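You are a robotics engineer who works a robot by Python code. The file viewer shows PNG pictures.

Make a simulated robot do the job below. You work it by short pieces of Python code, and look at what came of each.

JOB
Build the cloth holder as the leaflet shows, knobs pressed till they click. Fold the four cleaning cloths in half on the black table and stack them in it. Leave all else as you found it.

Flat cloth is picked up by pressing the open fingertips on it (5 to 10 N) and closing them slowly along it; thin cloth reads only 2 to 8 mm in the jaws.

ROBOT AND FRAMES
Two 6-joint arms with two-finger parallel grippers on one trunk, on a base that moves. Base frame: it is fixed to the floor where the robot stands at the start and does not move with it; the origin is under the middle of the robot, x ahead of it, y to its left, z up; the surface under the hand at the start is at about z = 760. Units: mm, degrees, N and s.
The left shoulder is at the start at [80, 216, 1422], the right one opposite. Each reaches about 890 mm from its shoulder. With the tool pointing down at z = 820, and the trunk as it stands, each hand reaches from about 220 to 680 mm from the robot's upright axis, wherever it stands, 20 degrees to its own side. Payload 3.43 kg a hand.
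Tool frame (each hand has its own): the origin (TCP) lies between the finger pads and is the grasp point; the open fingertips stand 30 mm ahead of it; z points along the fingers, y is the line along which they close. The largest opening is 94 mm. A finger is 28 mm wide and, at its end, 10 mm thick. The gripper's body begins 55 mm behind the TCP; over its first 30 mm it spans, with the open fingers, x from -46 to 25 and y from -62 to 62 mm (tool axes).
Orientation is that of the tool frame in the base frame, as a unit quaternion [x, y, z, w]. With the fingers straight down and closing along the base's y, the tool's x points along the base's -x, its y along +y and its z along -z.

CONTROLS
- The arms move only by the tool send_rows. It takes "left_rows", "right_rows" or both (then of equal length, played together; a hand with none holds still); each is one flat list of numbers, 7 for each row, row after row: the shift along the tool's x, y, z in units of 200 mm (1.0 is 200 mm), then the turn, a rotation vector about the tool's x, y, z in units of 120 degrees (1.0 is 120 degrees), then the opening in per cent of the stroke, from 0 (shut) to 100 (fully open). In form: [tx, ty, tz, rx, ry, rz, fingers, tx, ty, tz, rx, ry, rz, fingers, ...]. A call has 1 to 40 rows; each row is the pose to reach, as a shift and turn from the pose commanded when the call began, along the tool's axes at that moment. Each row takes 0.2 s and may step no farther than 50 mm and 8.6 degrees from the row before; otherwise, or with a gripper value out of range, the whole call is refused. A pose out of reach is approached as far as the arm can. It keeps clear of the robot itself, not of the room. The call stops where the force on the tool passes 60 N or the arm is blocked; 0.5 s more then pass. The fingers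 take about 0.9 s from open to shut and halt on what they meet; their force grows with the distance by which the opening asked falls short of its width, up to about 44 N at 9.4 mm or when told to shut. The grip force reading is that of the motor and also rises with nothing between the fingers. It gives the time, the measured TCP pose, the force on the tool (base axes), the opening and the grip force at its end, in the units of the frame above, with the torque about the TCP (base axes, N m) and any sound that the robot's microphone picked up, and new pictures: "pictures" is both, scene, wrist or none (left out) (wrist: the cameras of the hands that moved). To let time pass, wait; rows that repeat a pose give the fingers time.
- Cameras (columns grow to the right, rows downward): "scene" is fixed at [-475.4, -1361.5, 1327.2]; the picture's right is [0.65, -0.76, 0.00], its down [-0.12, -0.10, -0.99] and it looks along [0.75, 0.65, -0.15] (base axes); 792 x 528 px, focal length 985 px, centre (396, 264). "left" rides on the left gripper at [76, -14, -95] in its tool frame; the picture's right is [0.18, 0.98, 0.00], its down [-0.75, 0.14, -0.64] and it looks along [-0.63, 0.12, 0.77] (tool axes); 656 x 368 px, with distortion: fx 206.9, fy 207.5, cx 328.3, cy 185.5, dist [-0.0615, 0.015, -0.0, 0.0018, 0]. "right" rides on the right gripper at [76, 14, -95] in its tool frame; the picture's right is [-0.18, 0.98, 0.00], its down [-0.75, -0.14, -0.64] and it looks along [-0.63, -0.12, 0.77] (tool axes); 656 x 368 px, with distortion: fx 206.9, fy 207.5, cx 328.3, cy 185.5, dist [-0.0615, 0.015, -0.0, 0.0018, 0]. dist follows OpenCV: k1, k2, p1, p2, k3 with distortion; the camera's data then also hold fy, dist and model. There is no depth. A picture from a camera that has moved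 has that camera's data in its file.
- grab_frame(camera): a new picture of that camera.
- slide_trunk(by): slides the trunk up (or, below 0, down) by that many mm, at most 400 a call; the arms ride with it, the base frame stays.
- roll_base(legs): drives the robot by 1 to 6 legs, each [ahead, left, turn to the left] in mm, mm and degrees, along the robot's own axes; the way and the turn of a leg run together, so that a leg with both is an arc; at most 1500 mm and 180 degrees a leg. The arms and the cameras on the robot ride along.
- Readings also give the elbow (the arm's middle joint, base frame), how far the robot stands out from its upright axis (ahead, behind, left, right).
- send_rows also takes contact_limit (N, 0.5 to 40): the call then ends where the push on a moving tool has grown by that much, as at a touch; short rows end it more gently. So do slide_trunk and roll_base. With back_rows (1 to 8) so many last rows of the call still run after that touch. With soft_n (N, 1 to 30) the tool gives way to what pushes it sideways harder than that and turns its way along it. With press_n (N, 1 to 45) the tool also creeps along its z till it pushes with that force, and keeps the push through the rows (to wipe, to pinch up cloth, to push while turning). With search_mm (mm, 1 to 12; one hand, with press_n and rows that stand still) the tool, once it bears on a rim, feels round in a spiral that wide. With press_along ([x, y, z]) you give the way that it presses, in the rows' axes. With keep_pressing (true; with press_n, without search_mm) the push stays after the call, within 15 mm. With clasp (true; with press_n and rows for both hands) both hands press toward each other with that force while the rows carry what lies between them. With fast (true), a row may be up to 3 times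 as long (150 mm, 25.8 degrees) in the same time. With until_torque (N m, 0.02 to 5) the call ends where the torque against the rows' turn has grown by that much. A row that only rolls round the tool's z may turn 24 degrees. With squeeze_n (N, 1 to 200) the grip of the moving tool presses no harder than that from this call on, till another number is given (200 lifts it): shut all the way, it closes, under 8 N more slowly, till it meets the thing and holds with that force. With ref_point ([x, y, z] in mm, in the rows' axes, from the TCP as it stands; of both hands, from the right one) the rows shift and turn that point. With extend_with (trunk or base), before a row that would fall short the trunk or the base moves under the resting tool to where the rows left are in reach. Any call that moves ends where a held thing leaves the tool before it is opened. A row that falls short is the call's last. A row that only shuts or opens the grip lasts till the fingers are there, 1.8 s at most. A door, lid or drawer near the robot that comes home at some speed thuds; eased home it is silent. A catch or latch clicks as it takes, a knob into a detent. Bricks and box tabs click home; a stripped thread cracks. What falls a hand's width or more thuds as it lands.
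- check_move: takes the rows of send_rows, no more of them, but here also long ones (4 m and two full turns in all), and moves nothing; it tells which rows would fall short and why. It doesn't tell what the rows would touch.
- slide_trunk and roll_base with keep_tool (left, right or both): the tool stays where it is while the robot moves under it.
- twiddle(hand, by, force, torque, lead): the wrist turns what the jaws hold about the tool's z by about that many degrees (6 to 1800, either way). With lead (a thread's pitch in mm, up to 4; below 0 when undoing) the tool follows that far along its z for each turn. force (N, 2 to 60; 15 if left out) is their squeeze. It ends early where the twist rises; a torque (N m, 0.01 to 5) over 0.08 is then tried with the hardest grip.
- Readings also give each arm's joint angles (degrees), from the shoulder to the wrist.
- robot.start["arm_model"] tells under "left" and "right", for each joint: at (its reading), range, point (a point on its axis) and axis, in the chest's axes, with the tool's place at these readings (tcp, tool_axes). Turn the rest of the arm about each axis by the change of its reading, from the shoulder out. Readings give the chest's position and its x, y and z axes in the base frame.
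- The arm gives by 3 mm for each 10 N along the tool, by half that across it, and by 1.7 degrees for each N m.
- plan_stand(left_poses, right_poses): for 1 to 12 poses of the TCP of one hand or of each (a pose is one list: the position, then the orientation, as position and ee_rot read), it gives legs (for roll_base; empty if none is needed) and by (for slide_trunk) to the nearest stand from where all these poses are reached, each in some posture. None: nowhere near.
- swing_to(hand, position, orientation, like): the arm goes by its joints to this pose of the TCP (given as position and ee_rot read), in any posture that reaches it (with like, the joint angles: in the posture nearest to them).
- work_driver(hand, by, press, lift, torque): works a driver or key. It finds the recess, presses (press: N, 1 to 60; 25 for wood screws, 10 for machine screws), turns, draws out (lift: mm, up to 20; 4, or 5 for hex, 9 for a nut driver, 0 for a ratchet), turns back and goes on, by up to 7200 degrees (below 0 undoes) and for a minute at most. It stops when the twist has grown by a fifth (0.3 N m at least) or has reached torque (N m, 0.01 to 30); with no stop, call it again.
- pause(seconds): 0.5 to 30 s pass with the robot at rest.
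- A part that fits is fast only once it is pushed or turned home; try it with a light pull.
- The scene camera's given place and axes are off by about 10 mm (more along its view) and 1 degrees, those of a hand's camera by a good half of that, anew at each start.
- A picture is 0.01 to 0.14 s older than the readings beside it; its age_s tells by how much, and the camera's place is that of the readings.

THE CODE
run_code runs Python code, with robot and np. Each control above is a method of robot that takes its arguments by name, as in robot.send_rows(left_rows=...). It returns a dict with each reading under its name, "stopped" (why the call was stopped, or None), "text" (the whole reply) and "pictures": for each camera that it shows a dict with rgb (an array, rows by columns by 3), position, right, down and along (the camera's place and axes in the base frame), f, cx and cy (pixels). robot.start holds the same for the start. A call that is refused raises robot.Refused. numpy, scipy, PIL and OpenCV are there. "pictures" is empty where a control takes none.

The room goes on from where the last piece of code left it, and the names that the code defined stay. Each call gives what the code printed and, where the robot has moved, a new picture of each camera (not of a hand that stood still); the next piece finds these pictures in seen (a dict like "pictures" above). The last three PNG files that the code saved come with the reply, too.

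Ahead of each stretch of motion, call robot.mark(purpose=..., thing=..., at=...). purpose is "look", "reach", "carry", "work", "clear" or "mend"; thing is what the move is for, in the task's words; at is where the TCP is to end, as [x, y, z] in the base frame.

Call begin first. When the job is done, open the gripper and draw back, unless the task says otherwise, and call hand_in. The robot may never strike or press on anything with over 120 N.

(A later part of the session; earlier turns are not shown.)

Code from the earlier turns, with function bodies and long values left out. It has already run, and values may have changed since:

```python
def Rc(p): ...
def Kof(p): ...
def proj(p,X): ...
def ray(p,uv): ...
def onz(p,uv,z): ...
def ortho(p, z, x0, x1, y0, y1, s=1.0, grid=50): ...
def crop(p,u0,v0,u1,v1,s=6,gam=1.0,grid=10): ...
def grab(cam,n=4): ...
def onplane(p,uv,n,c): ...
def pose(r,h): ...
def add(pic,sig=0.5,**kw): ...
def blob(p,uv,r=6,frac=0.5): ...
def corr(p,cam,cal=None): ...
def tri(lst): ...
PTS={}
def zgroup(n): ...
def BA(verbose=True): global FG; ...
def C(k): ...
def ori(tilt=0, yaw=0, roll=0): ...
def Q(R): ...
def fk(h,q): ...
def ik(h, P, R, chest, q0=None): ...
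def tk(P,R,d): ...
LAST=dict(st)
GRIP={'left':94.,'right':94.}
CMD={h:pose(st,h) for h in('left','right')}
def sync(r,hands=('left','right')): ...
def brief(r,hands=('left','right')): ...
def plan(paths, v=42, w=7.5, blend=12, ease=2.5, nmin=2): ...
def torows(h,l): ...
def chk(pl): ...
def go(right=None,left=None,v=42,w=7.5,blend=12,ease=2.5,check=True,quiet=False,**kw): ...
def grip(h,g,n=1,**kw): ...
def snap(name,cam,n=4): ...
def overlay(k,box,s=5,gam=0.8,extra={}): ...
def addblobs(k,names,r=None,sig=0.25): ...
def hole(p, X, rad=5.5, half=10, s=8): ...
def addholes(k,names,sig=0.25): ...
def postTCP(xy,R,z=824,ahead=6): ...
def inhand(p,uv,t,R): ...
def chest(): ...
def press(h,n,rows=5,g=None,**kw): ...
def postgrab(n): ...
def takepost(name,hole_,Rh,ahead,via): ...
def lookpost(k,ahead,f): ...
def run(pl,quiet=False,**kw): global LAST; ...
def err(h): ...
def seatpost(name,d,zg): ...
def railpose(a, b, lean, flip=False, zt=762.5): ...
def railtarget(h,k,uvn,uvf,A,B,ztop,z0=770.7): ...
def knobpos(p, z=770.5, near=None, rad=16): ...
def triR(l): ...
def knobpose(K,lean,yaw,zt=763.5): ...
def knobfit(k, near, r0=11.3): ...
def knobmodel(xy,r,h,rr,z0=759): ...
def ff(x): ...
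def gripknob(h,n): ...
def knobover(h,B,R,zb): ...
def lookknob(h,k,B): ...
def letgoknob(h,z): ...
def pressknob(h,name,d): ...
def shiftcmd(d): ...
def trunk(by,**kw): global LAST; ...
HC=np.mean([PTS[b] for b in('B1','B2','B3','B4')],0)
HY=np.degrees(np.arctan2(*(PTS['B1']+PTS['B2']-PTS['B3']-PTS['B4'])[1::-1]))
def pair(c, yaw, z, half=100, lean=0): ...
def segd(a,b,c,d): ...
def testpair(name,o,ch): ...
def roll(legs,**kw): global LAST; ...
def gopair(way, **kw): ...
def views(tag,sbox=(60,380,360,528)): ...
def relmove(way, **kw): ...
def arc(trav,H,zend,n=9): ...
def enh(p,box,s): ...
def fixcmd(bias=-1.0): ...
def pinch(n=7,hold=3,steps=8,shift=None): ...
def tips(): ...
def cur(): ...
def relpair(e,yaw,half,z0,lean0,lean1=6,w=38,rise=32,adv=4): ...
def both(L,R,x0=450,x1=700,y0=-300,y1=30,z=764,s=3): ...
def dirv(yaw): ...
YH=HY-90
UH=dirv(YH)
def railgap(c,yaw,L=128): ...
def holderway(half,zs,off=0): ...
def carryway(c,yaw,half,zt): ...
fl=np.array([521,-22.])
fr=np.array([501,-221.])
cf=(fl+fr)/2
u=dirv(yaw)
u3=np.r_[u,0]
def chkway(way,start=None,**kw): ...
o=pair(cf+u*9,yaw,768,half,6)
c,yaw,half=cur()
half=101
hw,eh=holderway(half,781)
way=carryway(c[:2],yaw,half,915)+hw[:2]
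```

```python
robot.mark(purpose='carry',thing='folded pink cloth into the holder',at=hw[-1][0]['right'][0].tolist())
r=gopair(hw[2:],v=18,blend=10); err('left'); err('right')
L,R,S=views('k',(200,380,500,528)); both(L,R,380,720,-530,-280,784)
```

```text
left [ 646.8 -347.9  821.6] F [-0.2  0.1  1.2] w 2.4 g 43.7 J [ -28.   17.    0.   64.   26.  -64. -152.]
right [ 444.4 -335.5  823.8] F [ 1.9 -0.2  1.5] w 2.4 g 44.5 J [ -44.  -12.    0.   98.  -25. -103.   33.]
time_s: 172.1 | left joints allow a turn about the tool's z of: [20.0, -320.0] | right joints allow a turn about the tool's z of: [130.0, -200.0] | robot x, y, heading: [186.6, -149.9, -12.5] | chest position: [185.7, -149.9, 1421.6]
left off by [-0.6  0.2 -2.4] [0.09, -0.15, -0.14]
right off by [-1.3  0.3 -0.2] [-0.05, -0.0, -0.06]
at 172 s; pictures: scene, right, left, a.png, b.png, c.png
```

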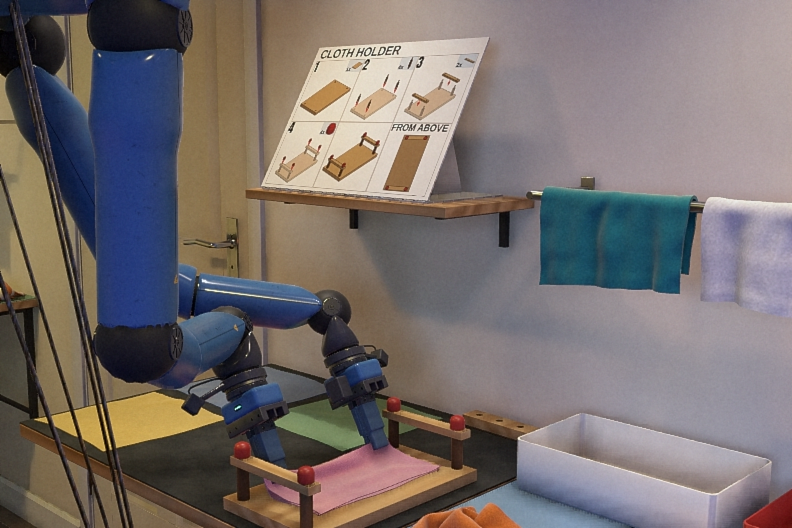

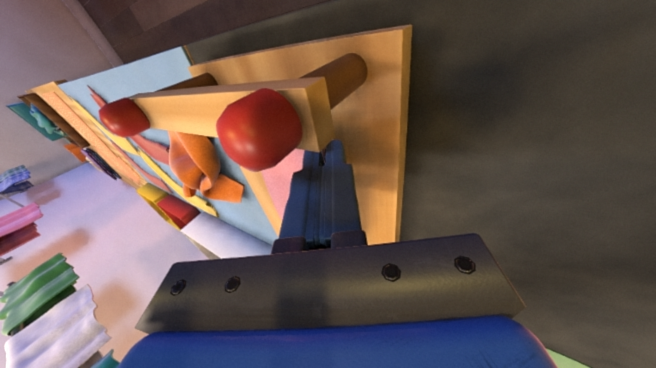

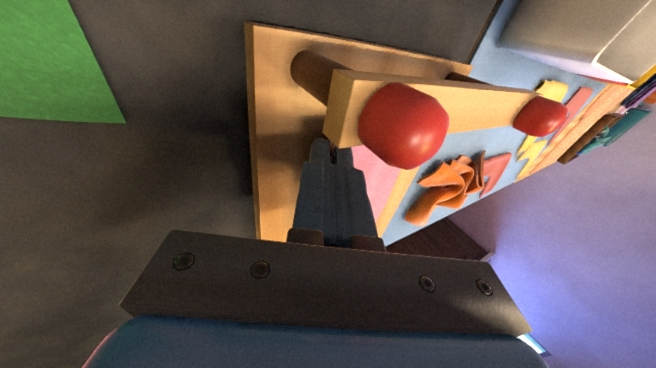

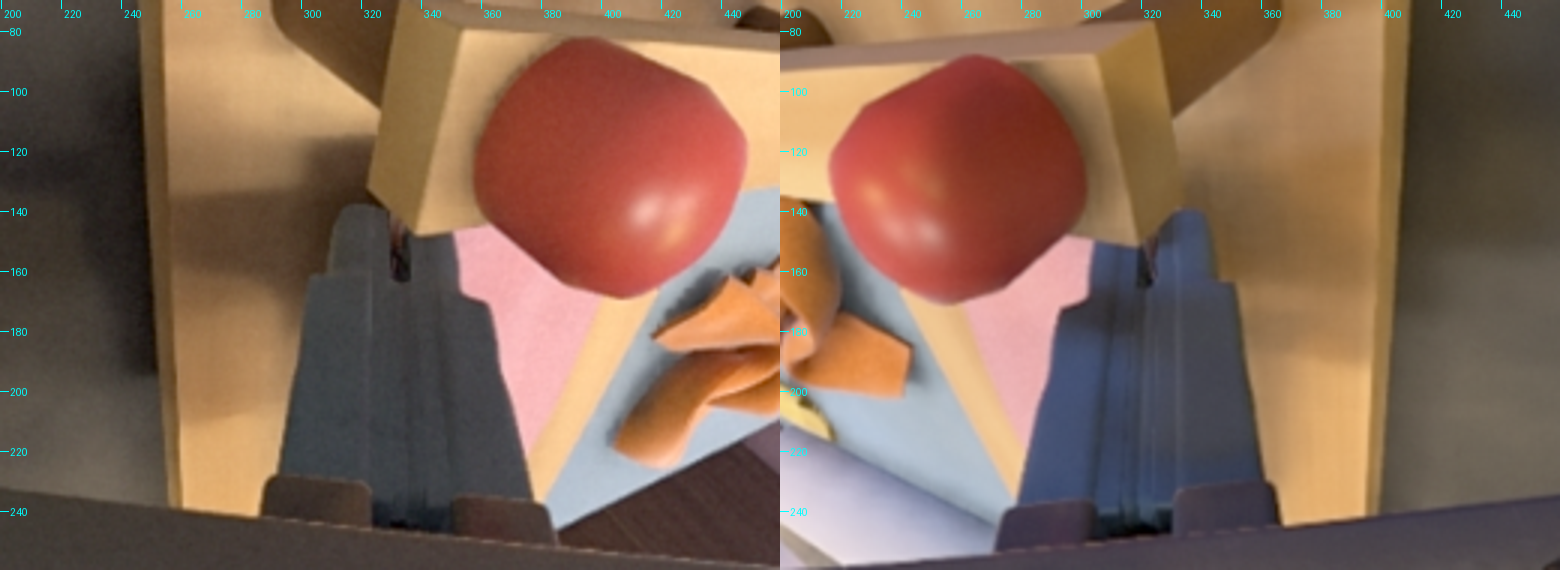

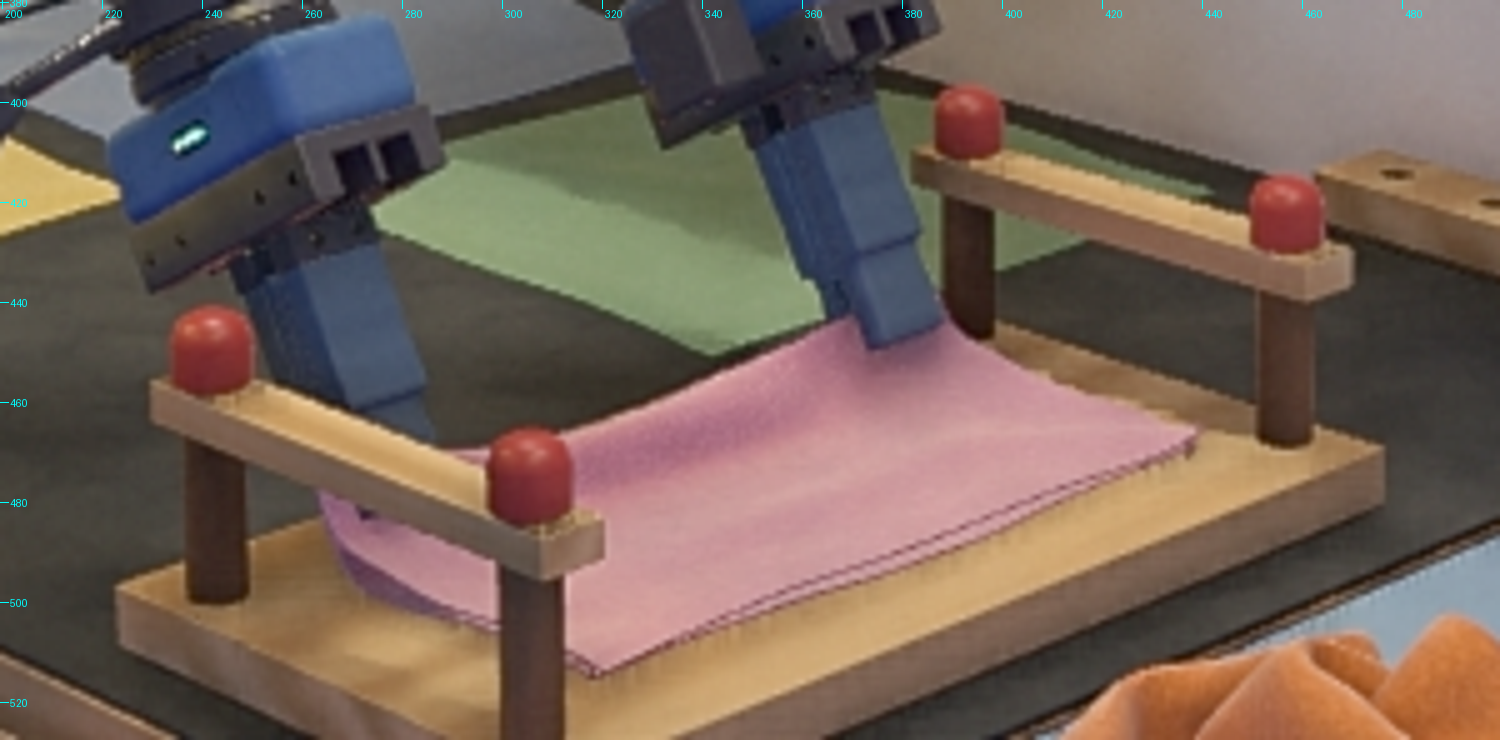

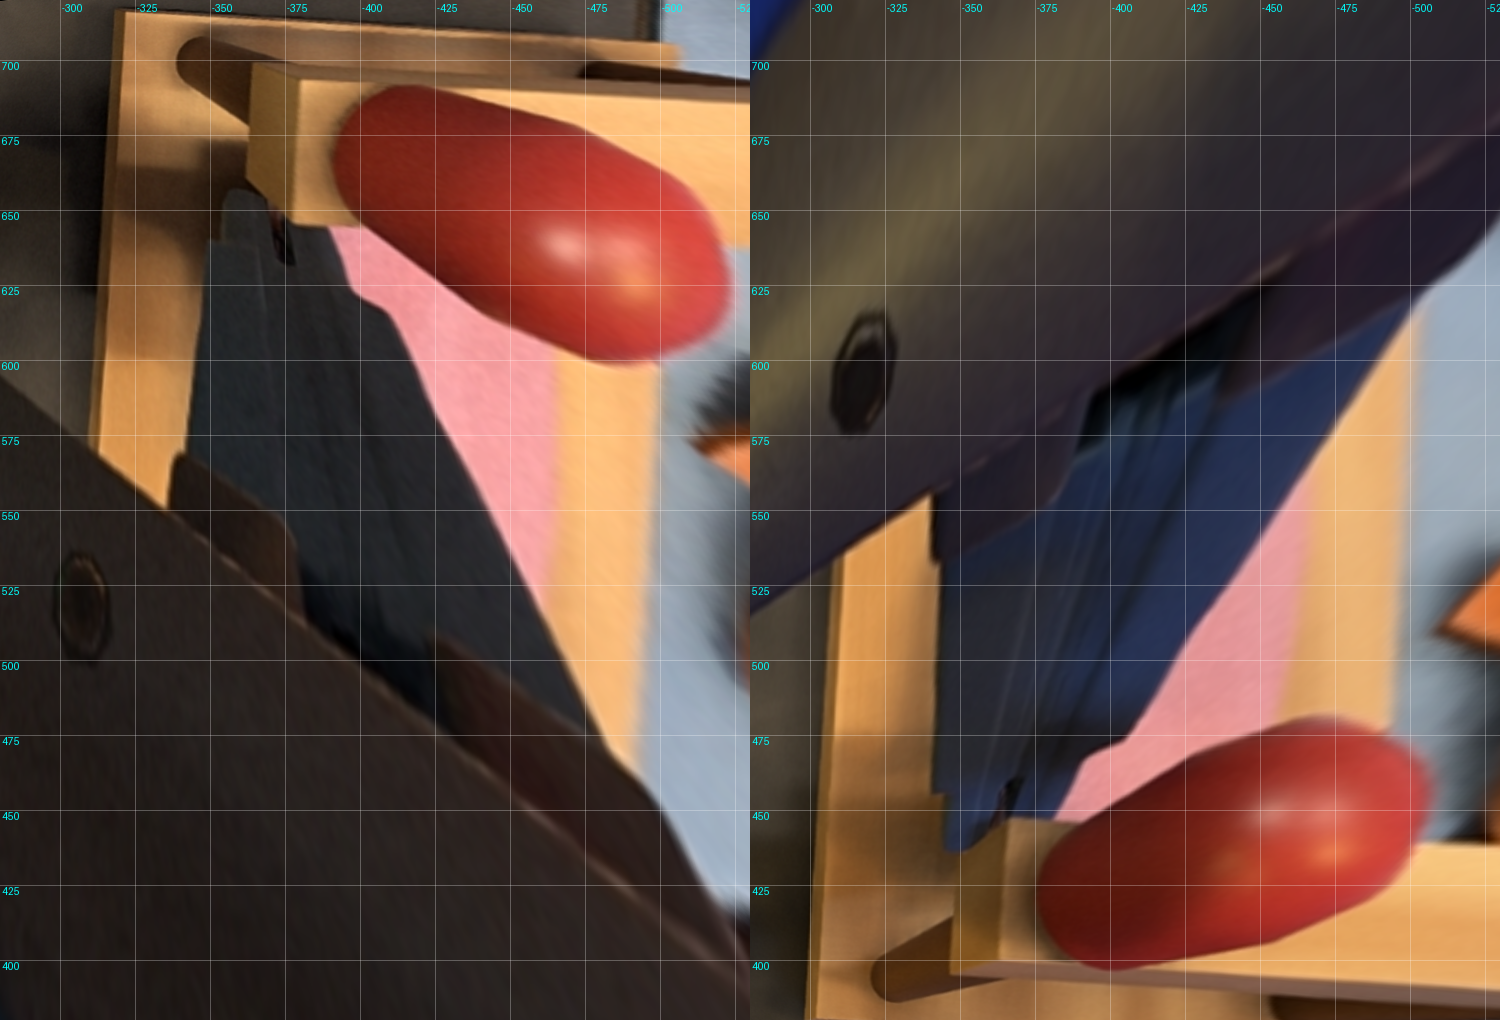

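```python
def leaveholder(e,half,z0,end):
    seq=[(0,z0,30,12),(-2,z0+2,30,24),(-5,z0+6,30,30),(-12,z0+15,29,38),(-24,z0+32,26,38)]
    pl={'left':[],'right':[]}
    for d,z,ln,g in seq:
        o=pair(e+UH*d,YH,z,half,ln)
        for h in pl: pl[h].append((o[h][0],o[h][1],g))
    sv=dict(CMD); sg=dict(GRIP)
    for h in pl: CMD[h]=pl[h][-1][:2]; GRIP[h]=38
    way=[(pair(e-UH*70,YH+8,z0+75,half,14),38)]+[(o,38) for o in end]
    b=plan({h:[(o[h][0],o[h][1],g) for o,g in way] for h in pl},v=40,ease=2); CMD.update(sv); GRIP.update(sg)
    return {h:pl[h]+b[h] for h in pl}
def midline(k):
    l=(PTS['c_%s_nl'%k]+PTS['c_%s_fl'%k])[:2]/2; r_=(PTS['c_%s_nr'%k]+PTS['c_%s_fr'%k])[:2]/2
    return (l+r_)/2,np.degrees(np.arctan2(*(l-r_)[::-1]))-90
cg,yg=midline('g'); print(cg,yg)
pl=leaveholder(eh,101,798,[pair([570,-205],-45,895,100,8),pair([640,-140],yg,905,100,8)]); print(chk(pl),len(pl['left']))
for tz in (1311,1321):
    ch=chest(); ch[2]=tz
    for nm,o in [('pinch',pair(cg,yg,761)),('l1',pair(cg-[10,0],yg,820,100,8)),('l2',pair(cg-[50,0],yg,880,100,20)),('l3',pair([680,-135],yg,895,100,20)),('l4',pair([636,-135],yg,876,100,18)),('l5',pair([577,-135],yg,815,100,22)),('end',pair([522,-128],yg,778,100,30))]:
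        testpair(nm,o,ch); print('   ',[ik(h,*o[h],ch)[2:] for h in o])
```

```text
[ 803.2 -144.8] -3.243384623380237
every row is in reach 20
pinch  l [  2.  25.  71.  -0. -96. -83.] e0 r [-25.  47.  32.   0. -79. -74.] e0 gap 200
    [(array([494.1,  10.9, 998.4]), array([808.8, -44.9, 996. ])), (array([ 500.1, -312.7, 1091.5]), array([ 797.6, -244.7,  996. ]))]
l1  l [   2.   19.   91.   -1. -102.  -83.] e0 r [-27.  34.  66.  -2. -92. -73.] e0 gap 200
    [(array([460.2,  15. , 980.4]), array([ 766.2,  -43.1, 1052.7])), (array([ 445.3, -320.4, 1033.3]), array([ 754.9, -242.8, 1052.7]))]
l2  l [  -0.    9.  114.   -3. -103.  -82.] e0 r [-29.  22.  95.  -7. -98. -72.] e0 gap 200
    [(array([399.4,  23.2, 958.6]), array([ 678.6,  -40.4, 1100.8])), (array([ 380.6, -327.6,  989.6]), array([ 667.3, -240.1, 1100.9]))]
l3  l [  -2.   -1.  129.   -4. -109.  -81.] e0 r [ -34.   14.  111.   -8. -106.  -69.] e0 gap 200
    [(array([341.3,  35.7, 948.3]), array([ 605.4,  -30.6, 1115.8])), (array([ 330.2, -333.4,  967.8]), array([ 594.2, -230.4, 1115.9]))]
l4  l [  -4.   -8.  133.   -4. -108.  -79.] e0 r [ -36.    8.  115.   -8. -107.  -67.] e0 gap 200
    [(array([299.1,  46.7, 947.1]), array([ 569.2,  -31. , 1099.5])), (array([ 295., -344.,  957.]), array([ 557.9, -230.8, 1099.5]))]
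l5  l [ -9. -24. 133.  -7. -88. -73.] e0 r [-41.  -6. 119. -12. -93. -60.] e0 gap 200
    [(array([204.6,  85.6, 965.1]), array([ 494.8,  -30.1, 1032.9])), (array([ 214.1, -379.1,  946.9]), array([ 483.5, -229.9, 1032.9]))]
end  l [-20. -39. 131. -16. -66. -57.] e0 r [-53. -18. 120. -21. -79. -46.] e0 gap 200
    [(array([ 142.9,  152. , 1006.3]), array([410.3, -21.5, 981.5])), (array([ 157.3, -428.8,  955.5]), array([ 399.1, -221.2,  981.6]))]
pinch  l [  2.  25.  69.  -0. -94. -83.] e0 r [-25.  49.  27.   0. -76. -74.] e0 gap 200
    [(array([ 494.3,   10.9, 1008.5]), array([808.8, -44.9, 996. ])), (array([ 506.6, -311.2, 1110.5]), array([ 797.6, -244.7,  996. ]))]
l1  l [   2.   19.   89.   -1. -100.  -83.] e0 r [-27.  34.  64.  -2. -91. -73.] e0 gap 200
    [(array([458.3,  15.4, 989.5]), array([ 766.2,  -43.1, 1052.7])), (array([ 444.9, -320.5, 1042.9]), array([ 754.9, -242.8, 1052.7]))]
l2  l [  -0.    8.  113.   -3. -102.  -82.] e0 r [-29.  22.  94.  -7. -96. -72.] e0 gap 200
    [(array([395.3,  24.1, 967.5]), array([ 678.6,  -40.4, 1100.8])), (array([ 377.8, -328.5,  998.1]), array([ 667.3, -240.1, 1100.9]))]
l3  l [  -2.   -2.  128.   -4. -107.  -81.] e0 r [ -34.   13.  110.   -8. -104.  -69.] e0 gap 200
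    [(array([335.8,  37. , 957.8]), array([ 605.4,  -30.6, 1115.8])), (array([ 326.2, -335. ,  976.3]), array([ 594.2, -230.4, 1115.9]))]
l4  l [  -4.   -8.  132.   -4. -105.  -79.] e0 r [ -36.    7.  114.   -8. -105.  -67.] e0 gap 200
    [(array([294. ,  48.1, 957.3]), array([ 569.2,  -31. , 1099.5])), (array([ 291.1, -345.7,  966. ]), array([ 557.9, -230.8, 1099.5]))]
l5  l [ -9. -24. 131.  -7. -86. -72.] e0 r [-41.  -7. 117. -12. -91. -60.] e0 gap 200
    [(array([202.6,  86.4, 975.8]), array([ 494.8,  -30.1, 1032.9])), (array([ 211.8, -380.4,  956.9]), array([ 483.5, -229.9, 1032.9]))]
end  l [-20. -39. 129. -16. -65. -57.] e0 r [-53. -18. 118. -21. -78. -46.] e0 gap 200
    [(array([ 143.7,  151.5, 1015.7]), array([410.3, -21.5, 981.5])), (array([ 156.8, -429.2,  965.6]), array([ 399.1, -221.2,  981.6]))]
at 172 s; pictures: scene
```

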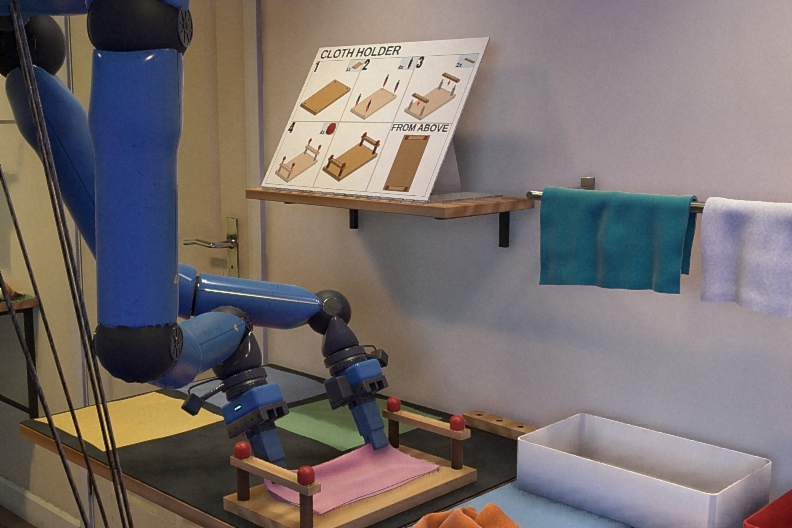

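```python
robot.mark(purpose='clear',thing='pink cloth',at=pl['right'][-1][0].tolist())
r=run(pl); fixcmd()
robot.mark(purpose='reach',thing='green cloth',at=(CMD['right'][0]-[0,0,100]).tolist())
trunk(-100)
L,R,S=views('l',(200,380,500,528)); both(L,R,650,960,-320,30,760.5,2.5)
```

```text
left [641.4 -39.6 933. ] F [-0.8 -1.5 -0.1] w 38.5 g 0.1 J [  -3.   -5.    0.  116.   -2. -103.  -79.]
right [ 629.3 -240.   933.5] F [-0.2 -0.5 -0.8] w 37.4 g 0.0 J [ -32.    9.    0.   99.   -3. -101.  -67.]
time_s: 176.9 | left joints allow a turn about the tool's z of: [90.0, -250.0] | right joints allow a turn about the tool's z of: [240.0, -100.0] | robot x, y, heading: [186.6, -149.9, -12.5] | chest position: [185.5, -150.0, 1421.6]
left [641.5 -40.3 833.6] F [-0.1  0.9 -0.3] w 38.5 g 0.1 J [  -3.   -5.    0.  116.   -2. -103.  -79.]
right [ 629.1 -240.1  834.7] F [ 0.2 -1.  -0.6] w 37.4 g 0.0 J [ -32.    9.    0.  100.   -3. -102.  -67.]
time_s: 178.7 | robot x, y, heading: [186.7, -149.9, -12.5] | chest position: [185.5, -149.7, 1321.6]
left off by [ 0.1 -0.7 -0.4] [-0.01, -0.03, -0.17]
right off by [-0.2 -0.1  0.2] [0.09, 0.05, -0.33]
at 179 s; pictures: scene, right, left, a.png, b.png, c.png
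```

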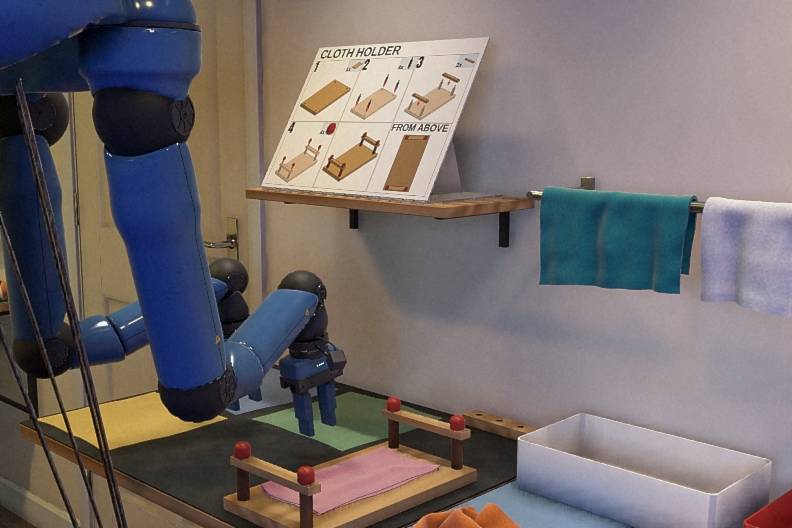

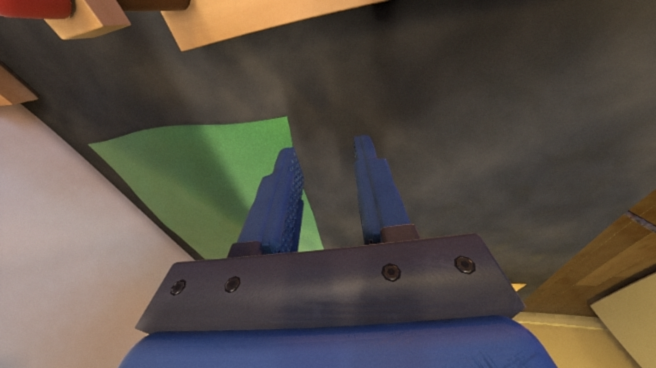

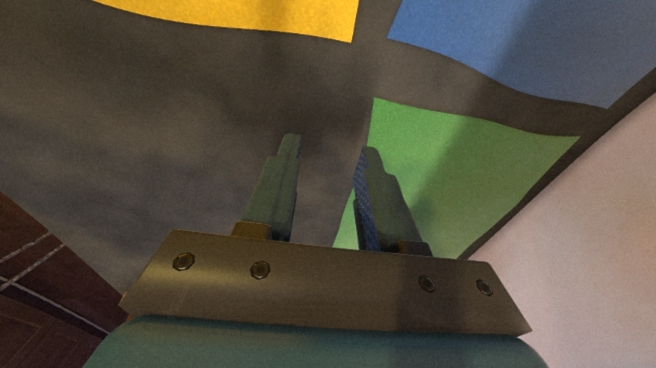

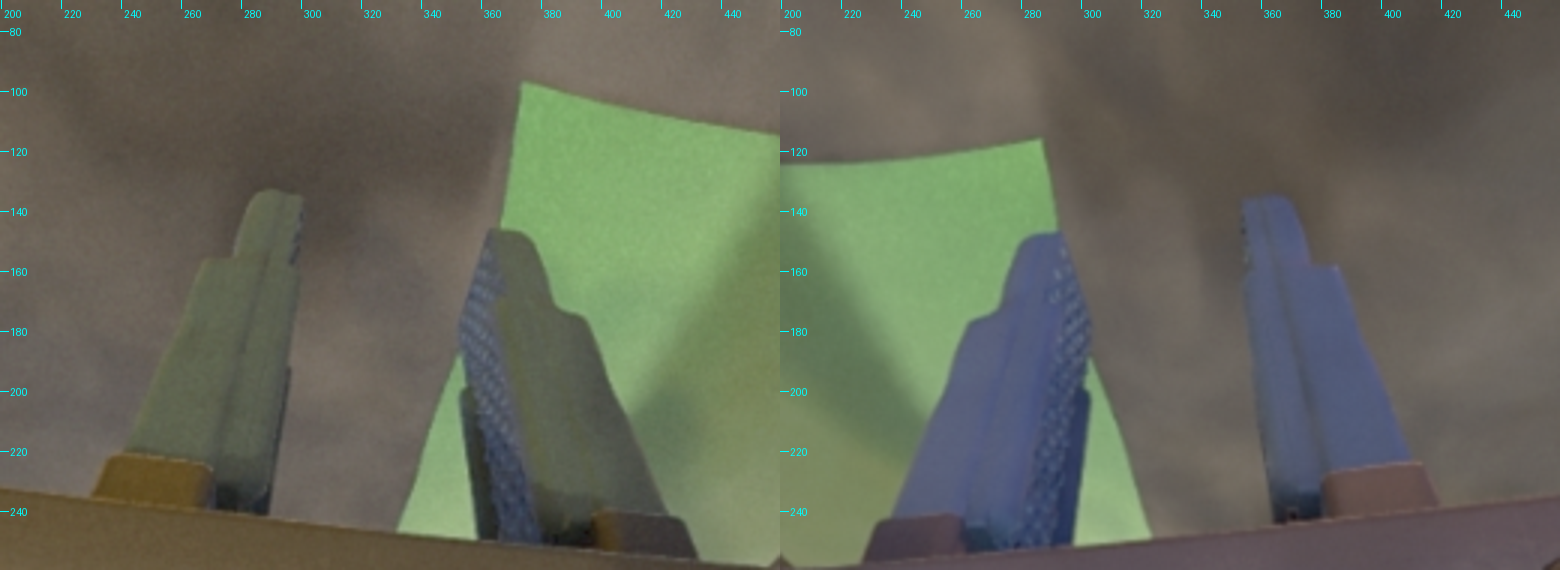

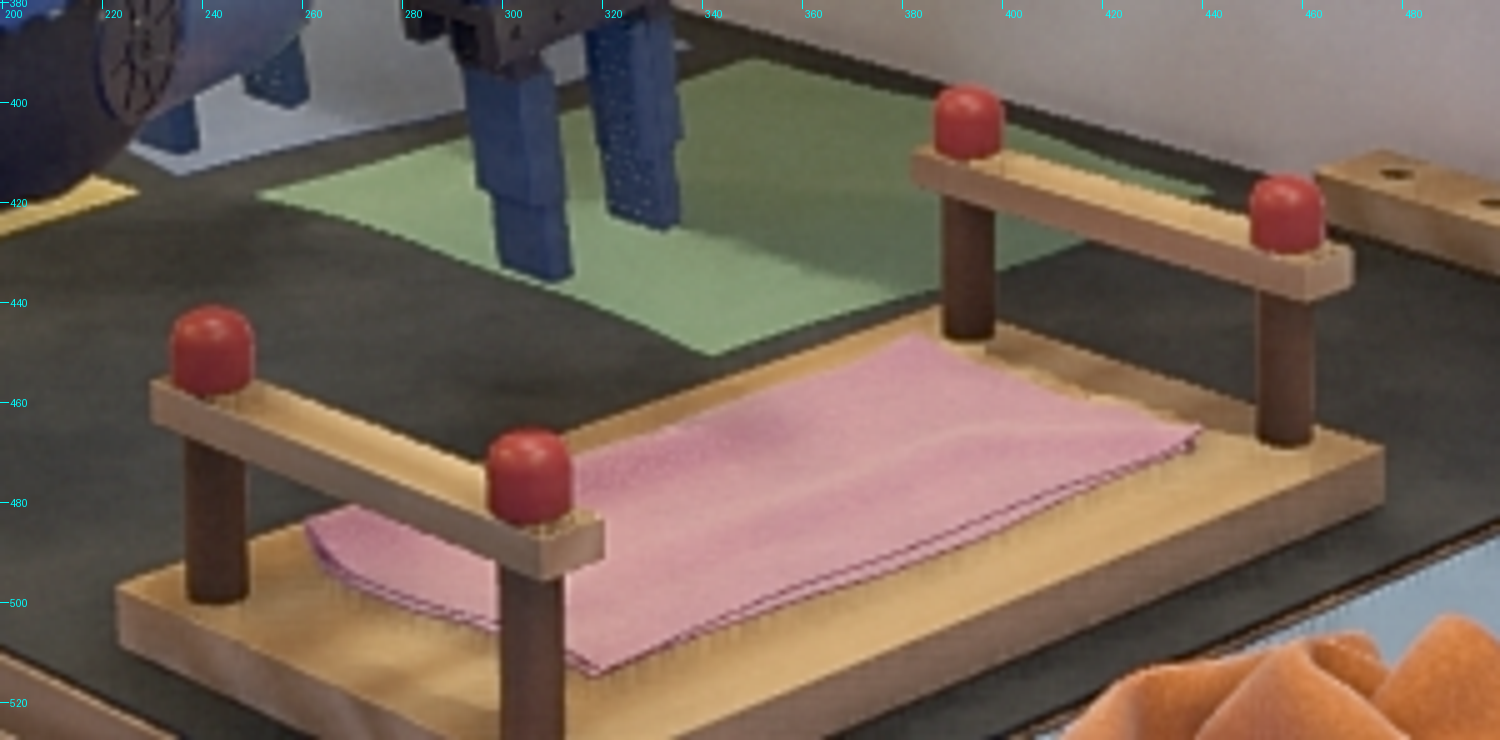

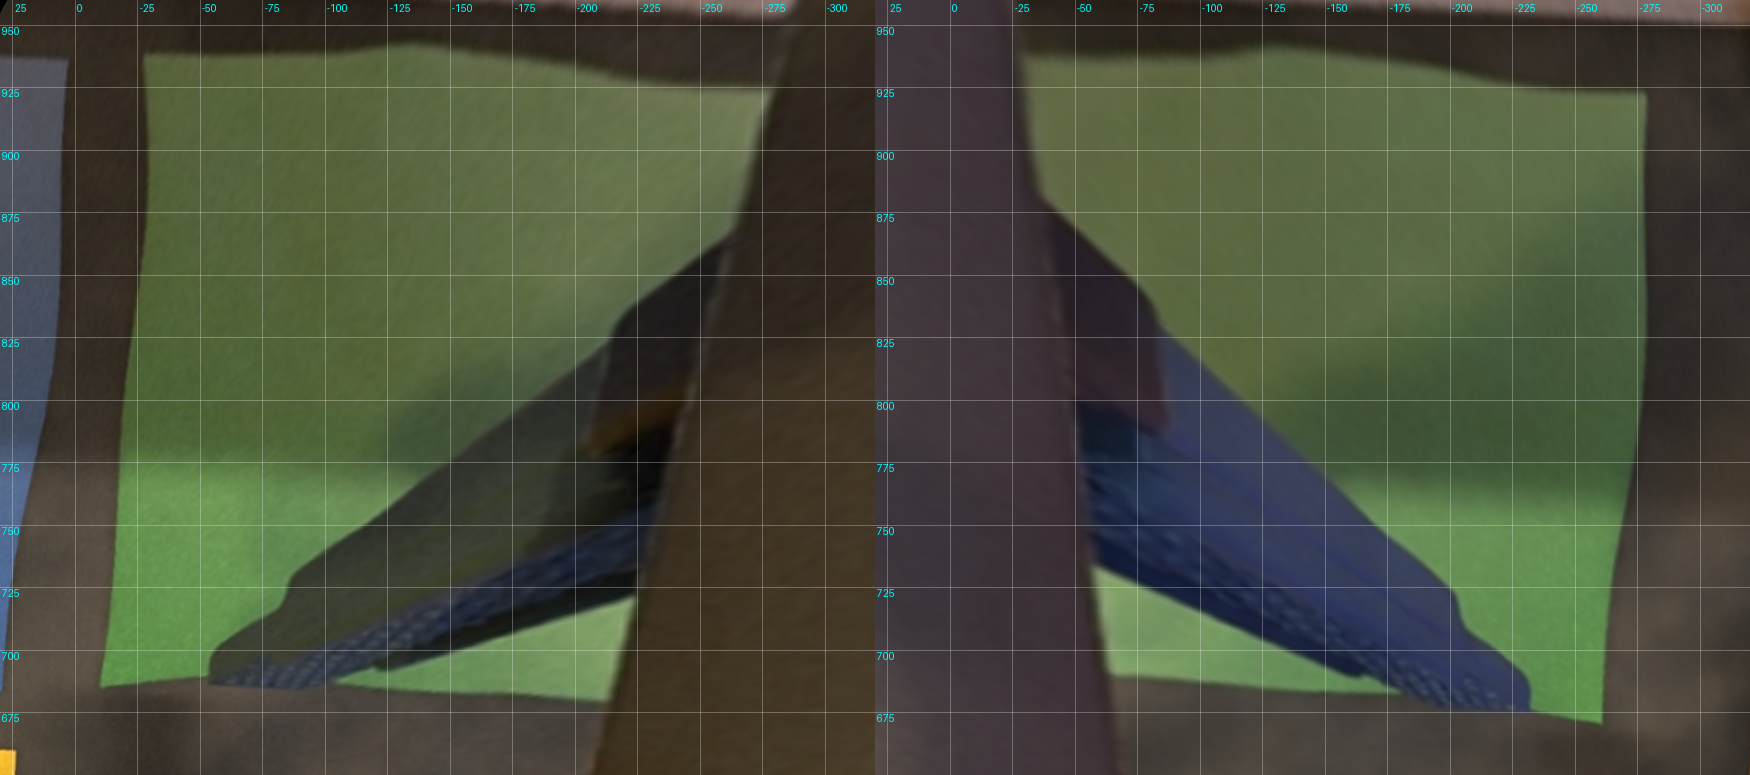

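```python
def pinch(n=7,hold=3,steps=8,shift=None,spread=0):
    pl={}; T=tips(); nn=(T['left']-T['right']); nn[2]=0; nn/=np.linalg.norm(nn)
    for h,s in(('left',1),('right',-1)):
        t,R=CMD[h]; g0=GRIP[h]; sh=(np.zeros(3) if shift is None else shift)+nn*s*spread
        pl[h]=[(t,R,g0)]*hold+[(t+sh*(i+1)/(steps+1),R,g0*(1-(i+1)/steps)) for i in range(steps)]+[(t+sh,R,0)]
    r=run(pl,press_n=n)
    for h in pl: CMD[h]=(CMD[h][0]+CMD[h][1][:,2]*n*0.25,CMD[h][1])
    return r
cg=np.array([805.5,-148]); yg=-4.2
o=pair(cg,yg,765,100)
robot.mark(purpose='reach',thing='green cloth',at=o['right'][0].tolist())
r=gopair([(pair(cg-[15,0],yg,795,100,0),40),(o,40)],v=34,ease=2,quiet=True); err('left'); err('right')
robot.mark(purpose='work',thing='pinch the green cloth',at=o['right'][0].tolist())
r=pinch(8,spread=2)
L,R,S=views('m',(200,340,500,488))
```

```text
left off by [ 0.5 -0.2 -1.4] [0.01, 0.16, -0.26]
right off by [-0.1  0.3 -0.2] [-0.16, 0.01, -0.26]
left [812.3 -48.7 791.8] F [-2.  -5.1  7. ] w 2.4 g 44.1 J [  2.  26.   0.  68.   0. -94. -84.]
right [ 798.5 -247.6  792.1] F [-0.8  3.4  7.9] w 2.4 g 44.2 J [-25.  49.   0.  27.  -0. -75. -73.]
time_s: 185.2 | left joints allow a turn about the tool's z of: [80.0, -250.0] | right joints allow a turn about the tool's z of: [240.0, -100.0] | robot x, y, heading: [186.6, -149.9, -12.5] | chest position: [183.7, -149.8, 1321.6]
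at 185 s; pictures: scene, right, left, a.png, b.png
```

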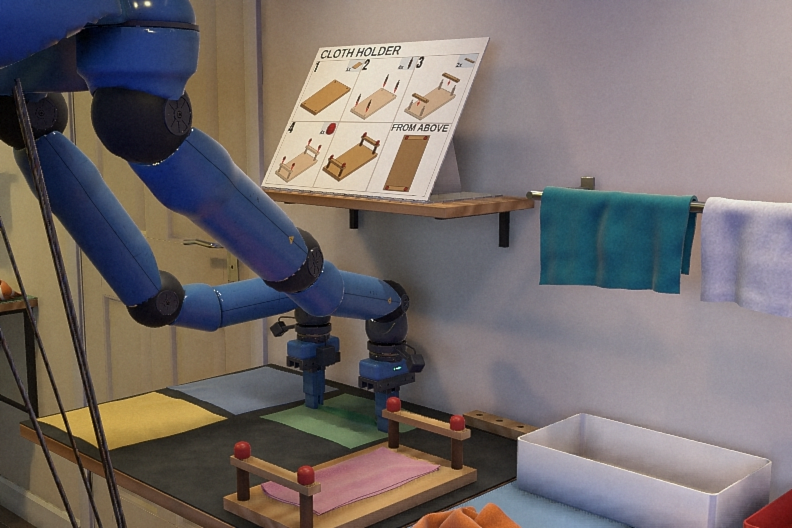

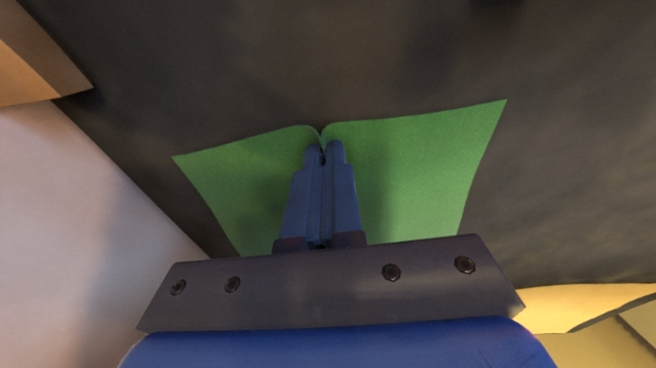

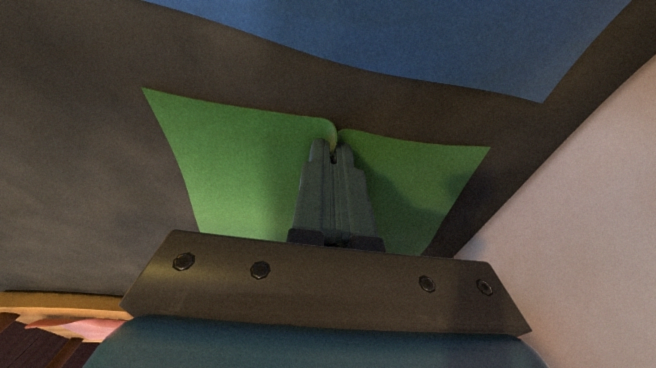

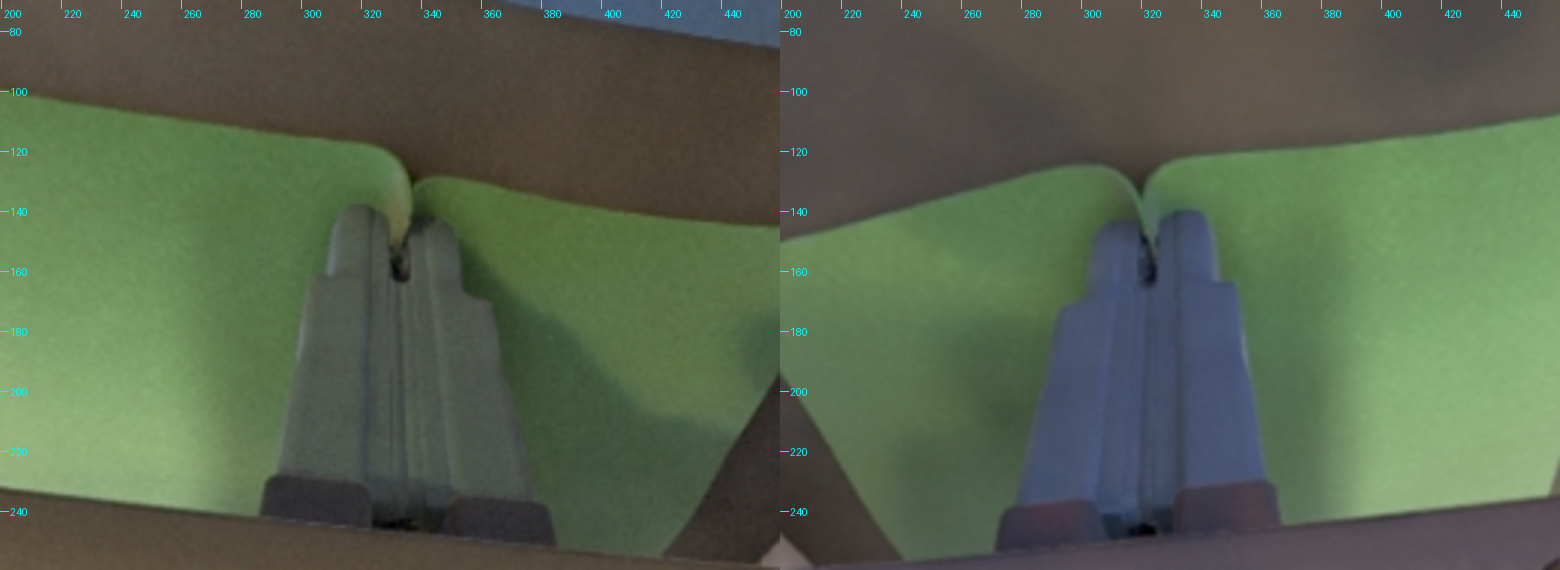

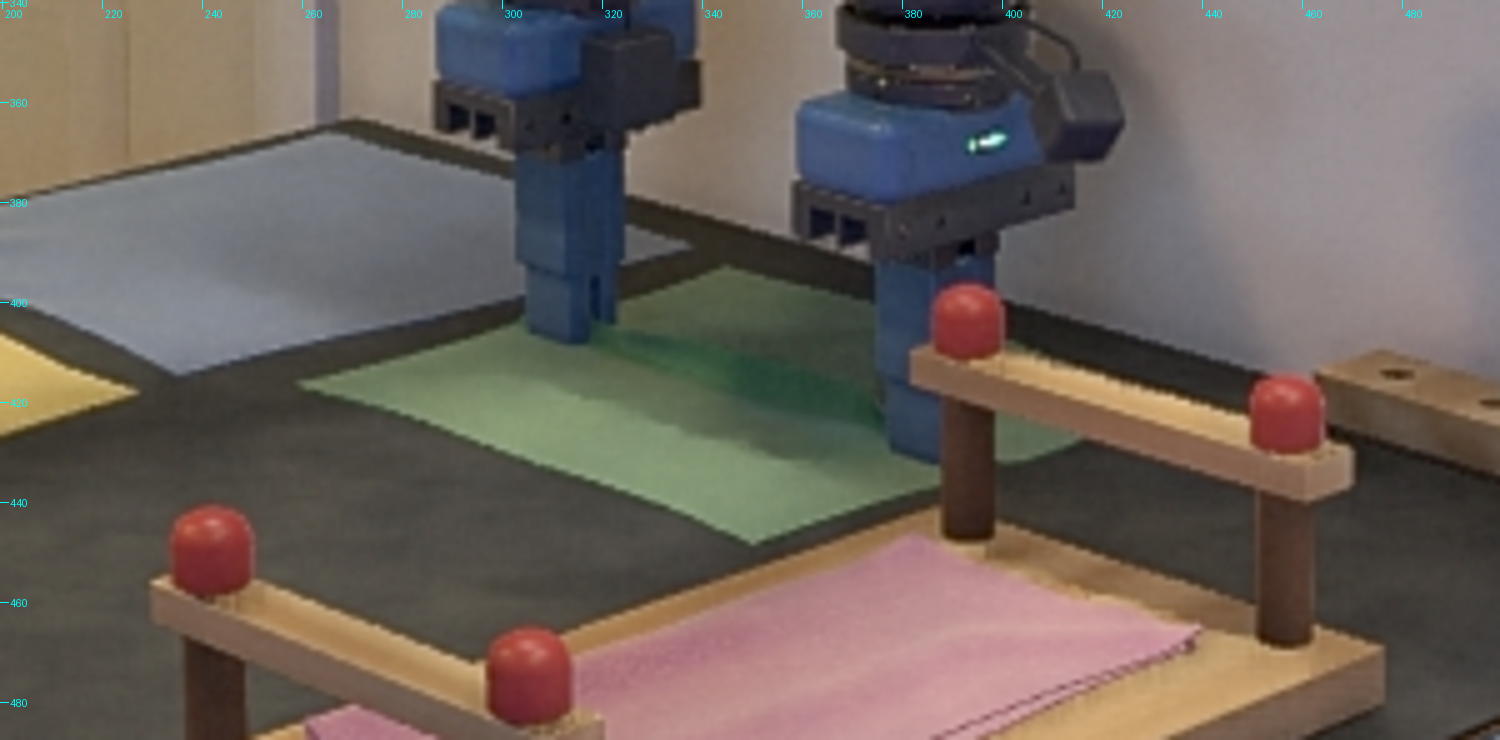

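```python
u=dirv(yg); u3=np.r_[u,0]
print((onz(L,[(141,87),(490,147)],760.5)-pose(LAST,'left')[0])@u3,(onz(R,[(506,99),(172,156)],760.5)-pose(LAST,'right')[0])@u3)
c,yaw,half=cur(); c=c[:2]; half=101.5; print(c,yaw)
e=c-u*205
way=[(pair(e+u*d,yg,z,half,ln),0) for d,z,ln in((204,800,2),(194,850,10),(170,886,18),(138,893,20),(115,878,20),(95,850,21),(55,815,24),(20,790,27),(0,778,30))]
robot.mark(purpose='work',thing='fold the green cloth on the table',at=way[-1][0]['right'][0].tolist())
r=gopair(way,v=20,blend=8); err('left'); err('right')
L,R,S=views('n',(160,360,460,508)); both(L,R,540,790,-300,30)
```

```text
[-111.   106.7] [-108.1  108.1]
[ 805.4 -148.2] -3.9689124162058675
left [593.5 -30.  802.3] F [-0.2 -3.   1.8] w 2.4 g 44.3 J [ -7. -26.   0. 123.  -8. -68. -74.]
right [ 578.7 -232.9  802.5] F [ 0.9  3.9 -0.3] w 2.4 g 44.3 J [-43.  -9.   0. 110. -17. -76. -55.]
time_s: 189.9 | left joints allow a turn about the tool's z of: [100.0, -240.0] | right joints allow a turn about the tool's z of: [220.0, -110.0] | robot x, y, heading: [186.7, -149.9, -12.5] | chest position: [185.9, -149.7, 1321.6]
left off by [ 0.1  0.8 -1.7] [-0.46, 0.33, -0.29]
right off by [ 0.1  0.4 -1.5] [0.36, -0.11, 0.02]
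at 190 s; pictures: scene, right, left, a.png, b.png, c.png
```

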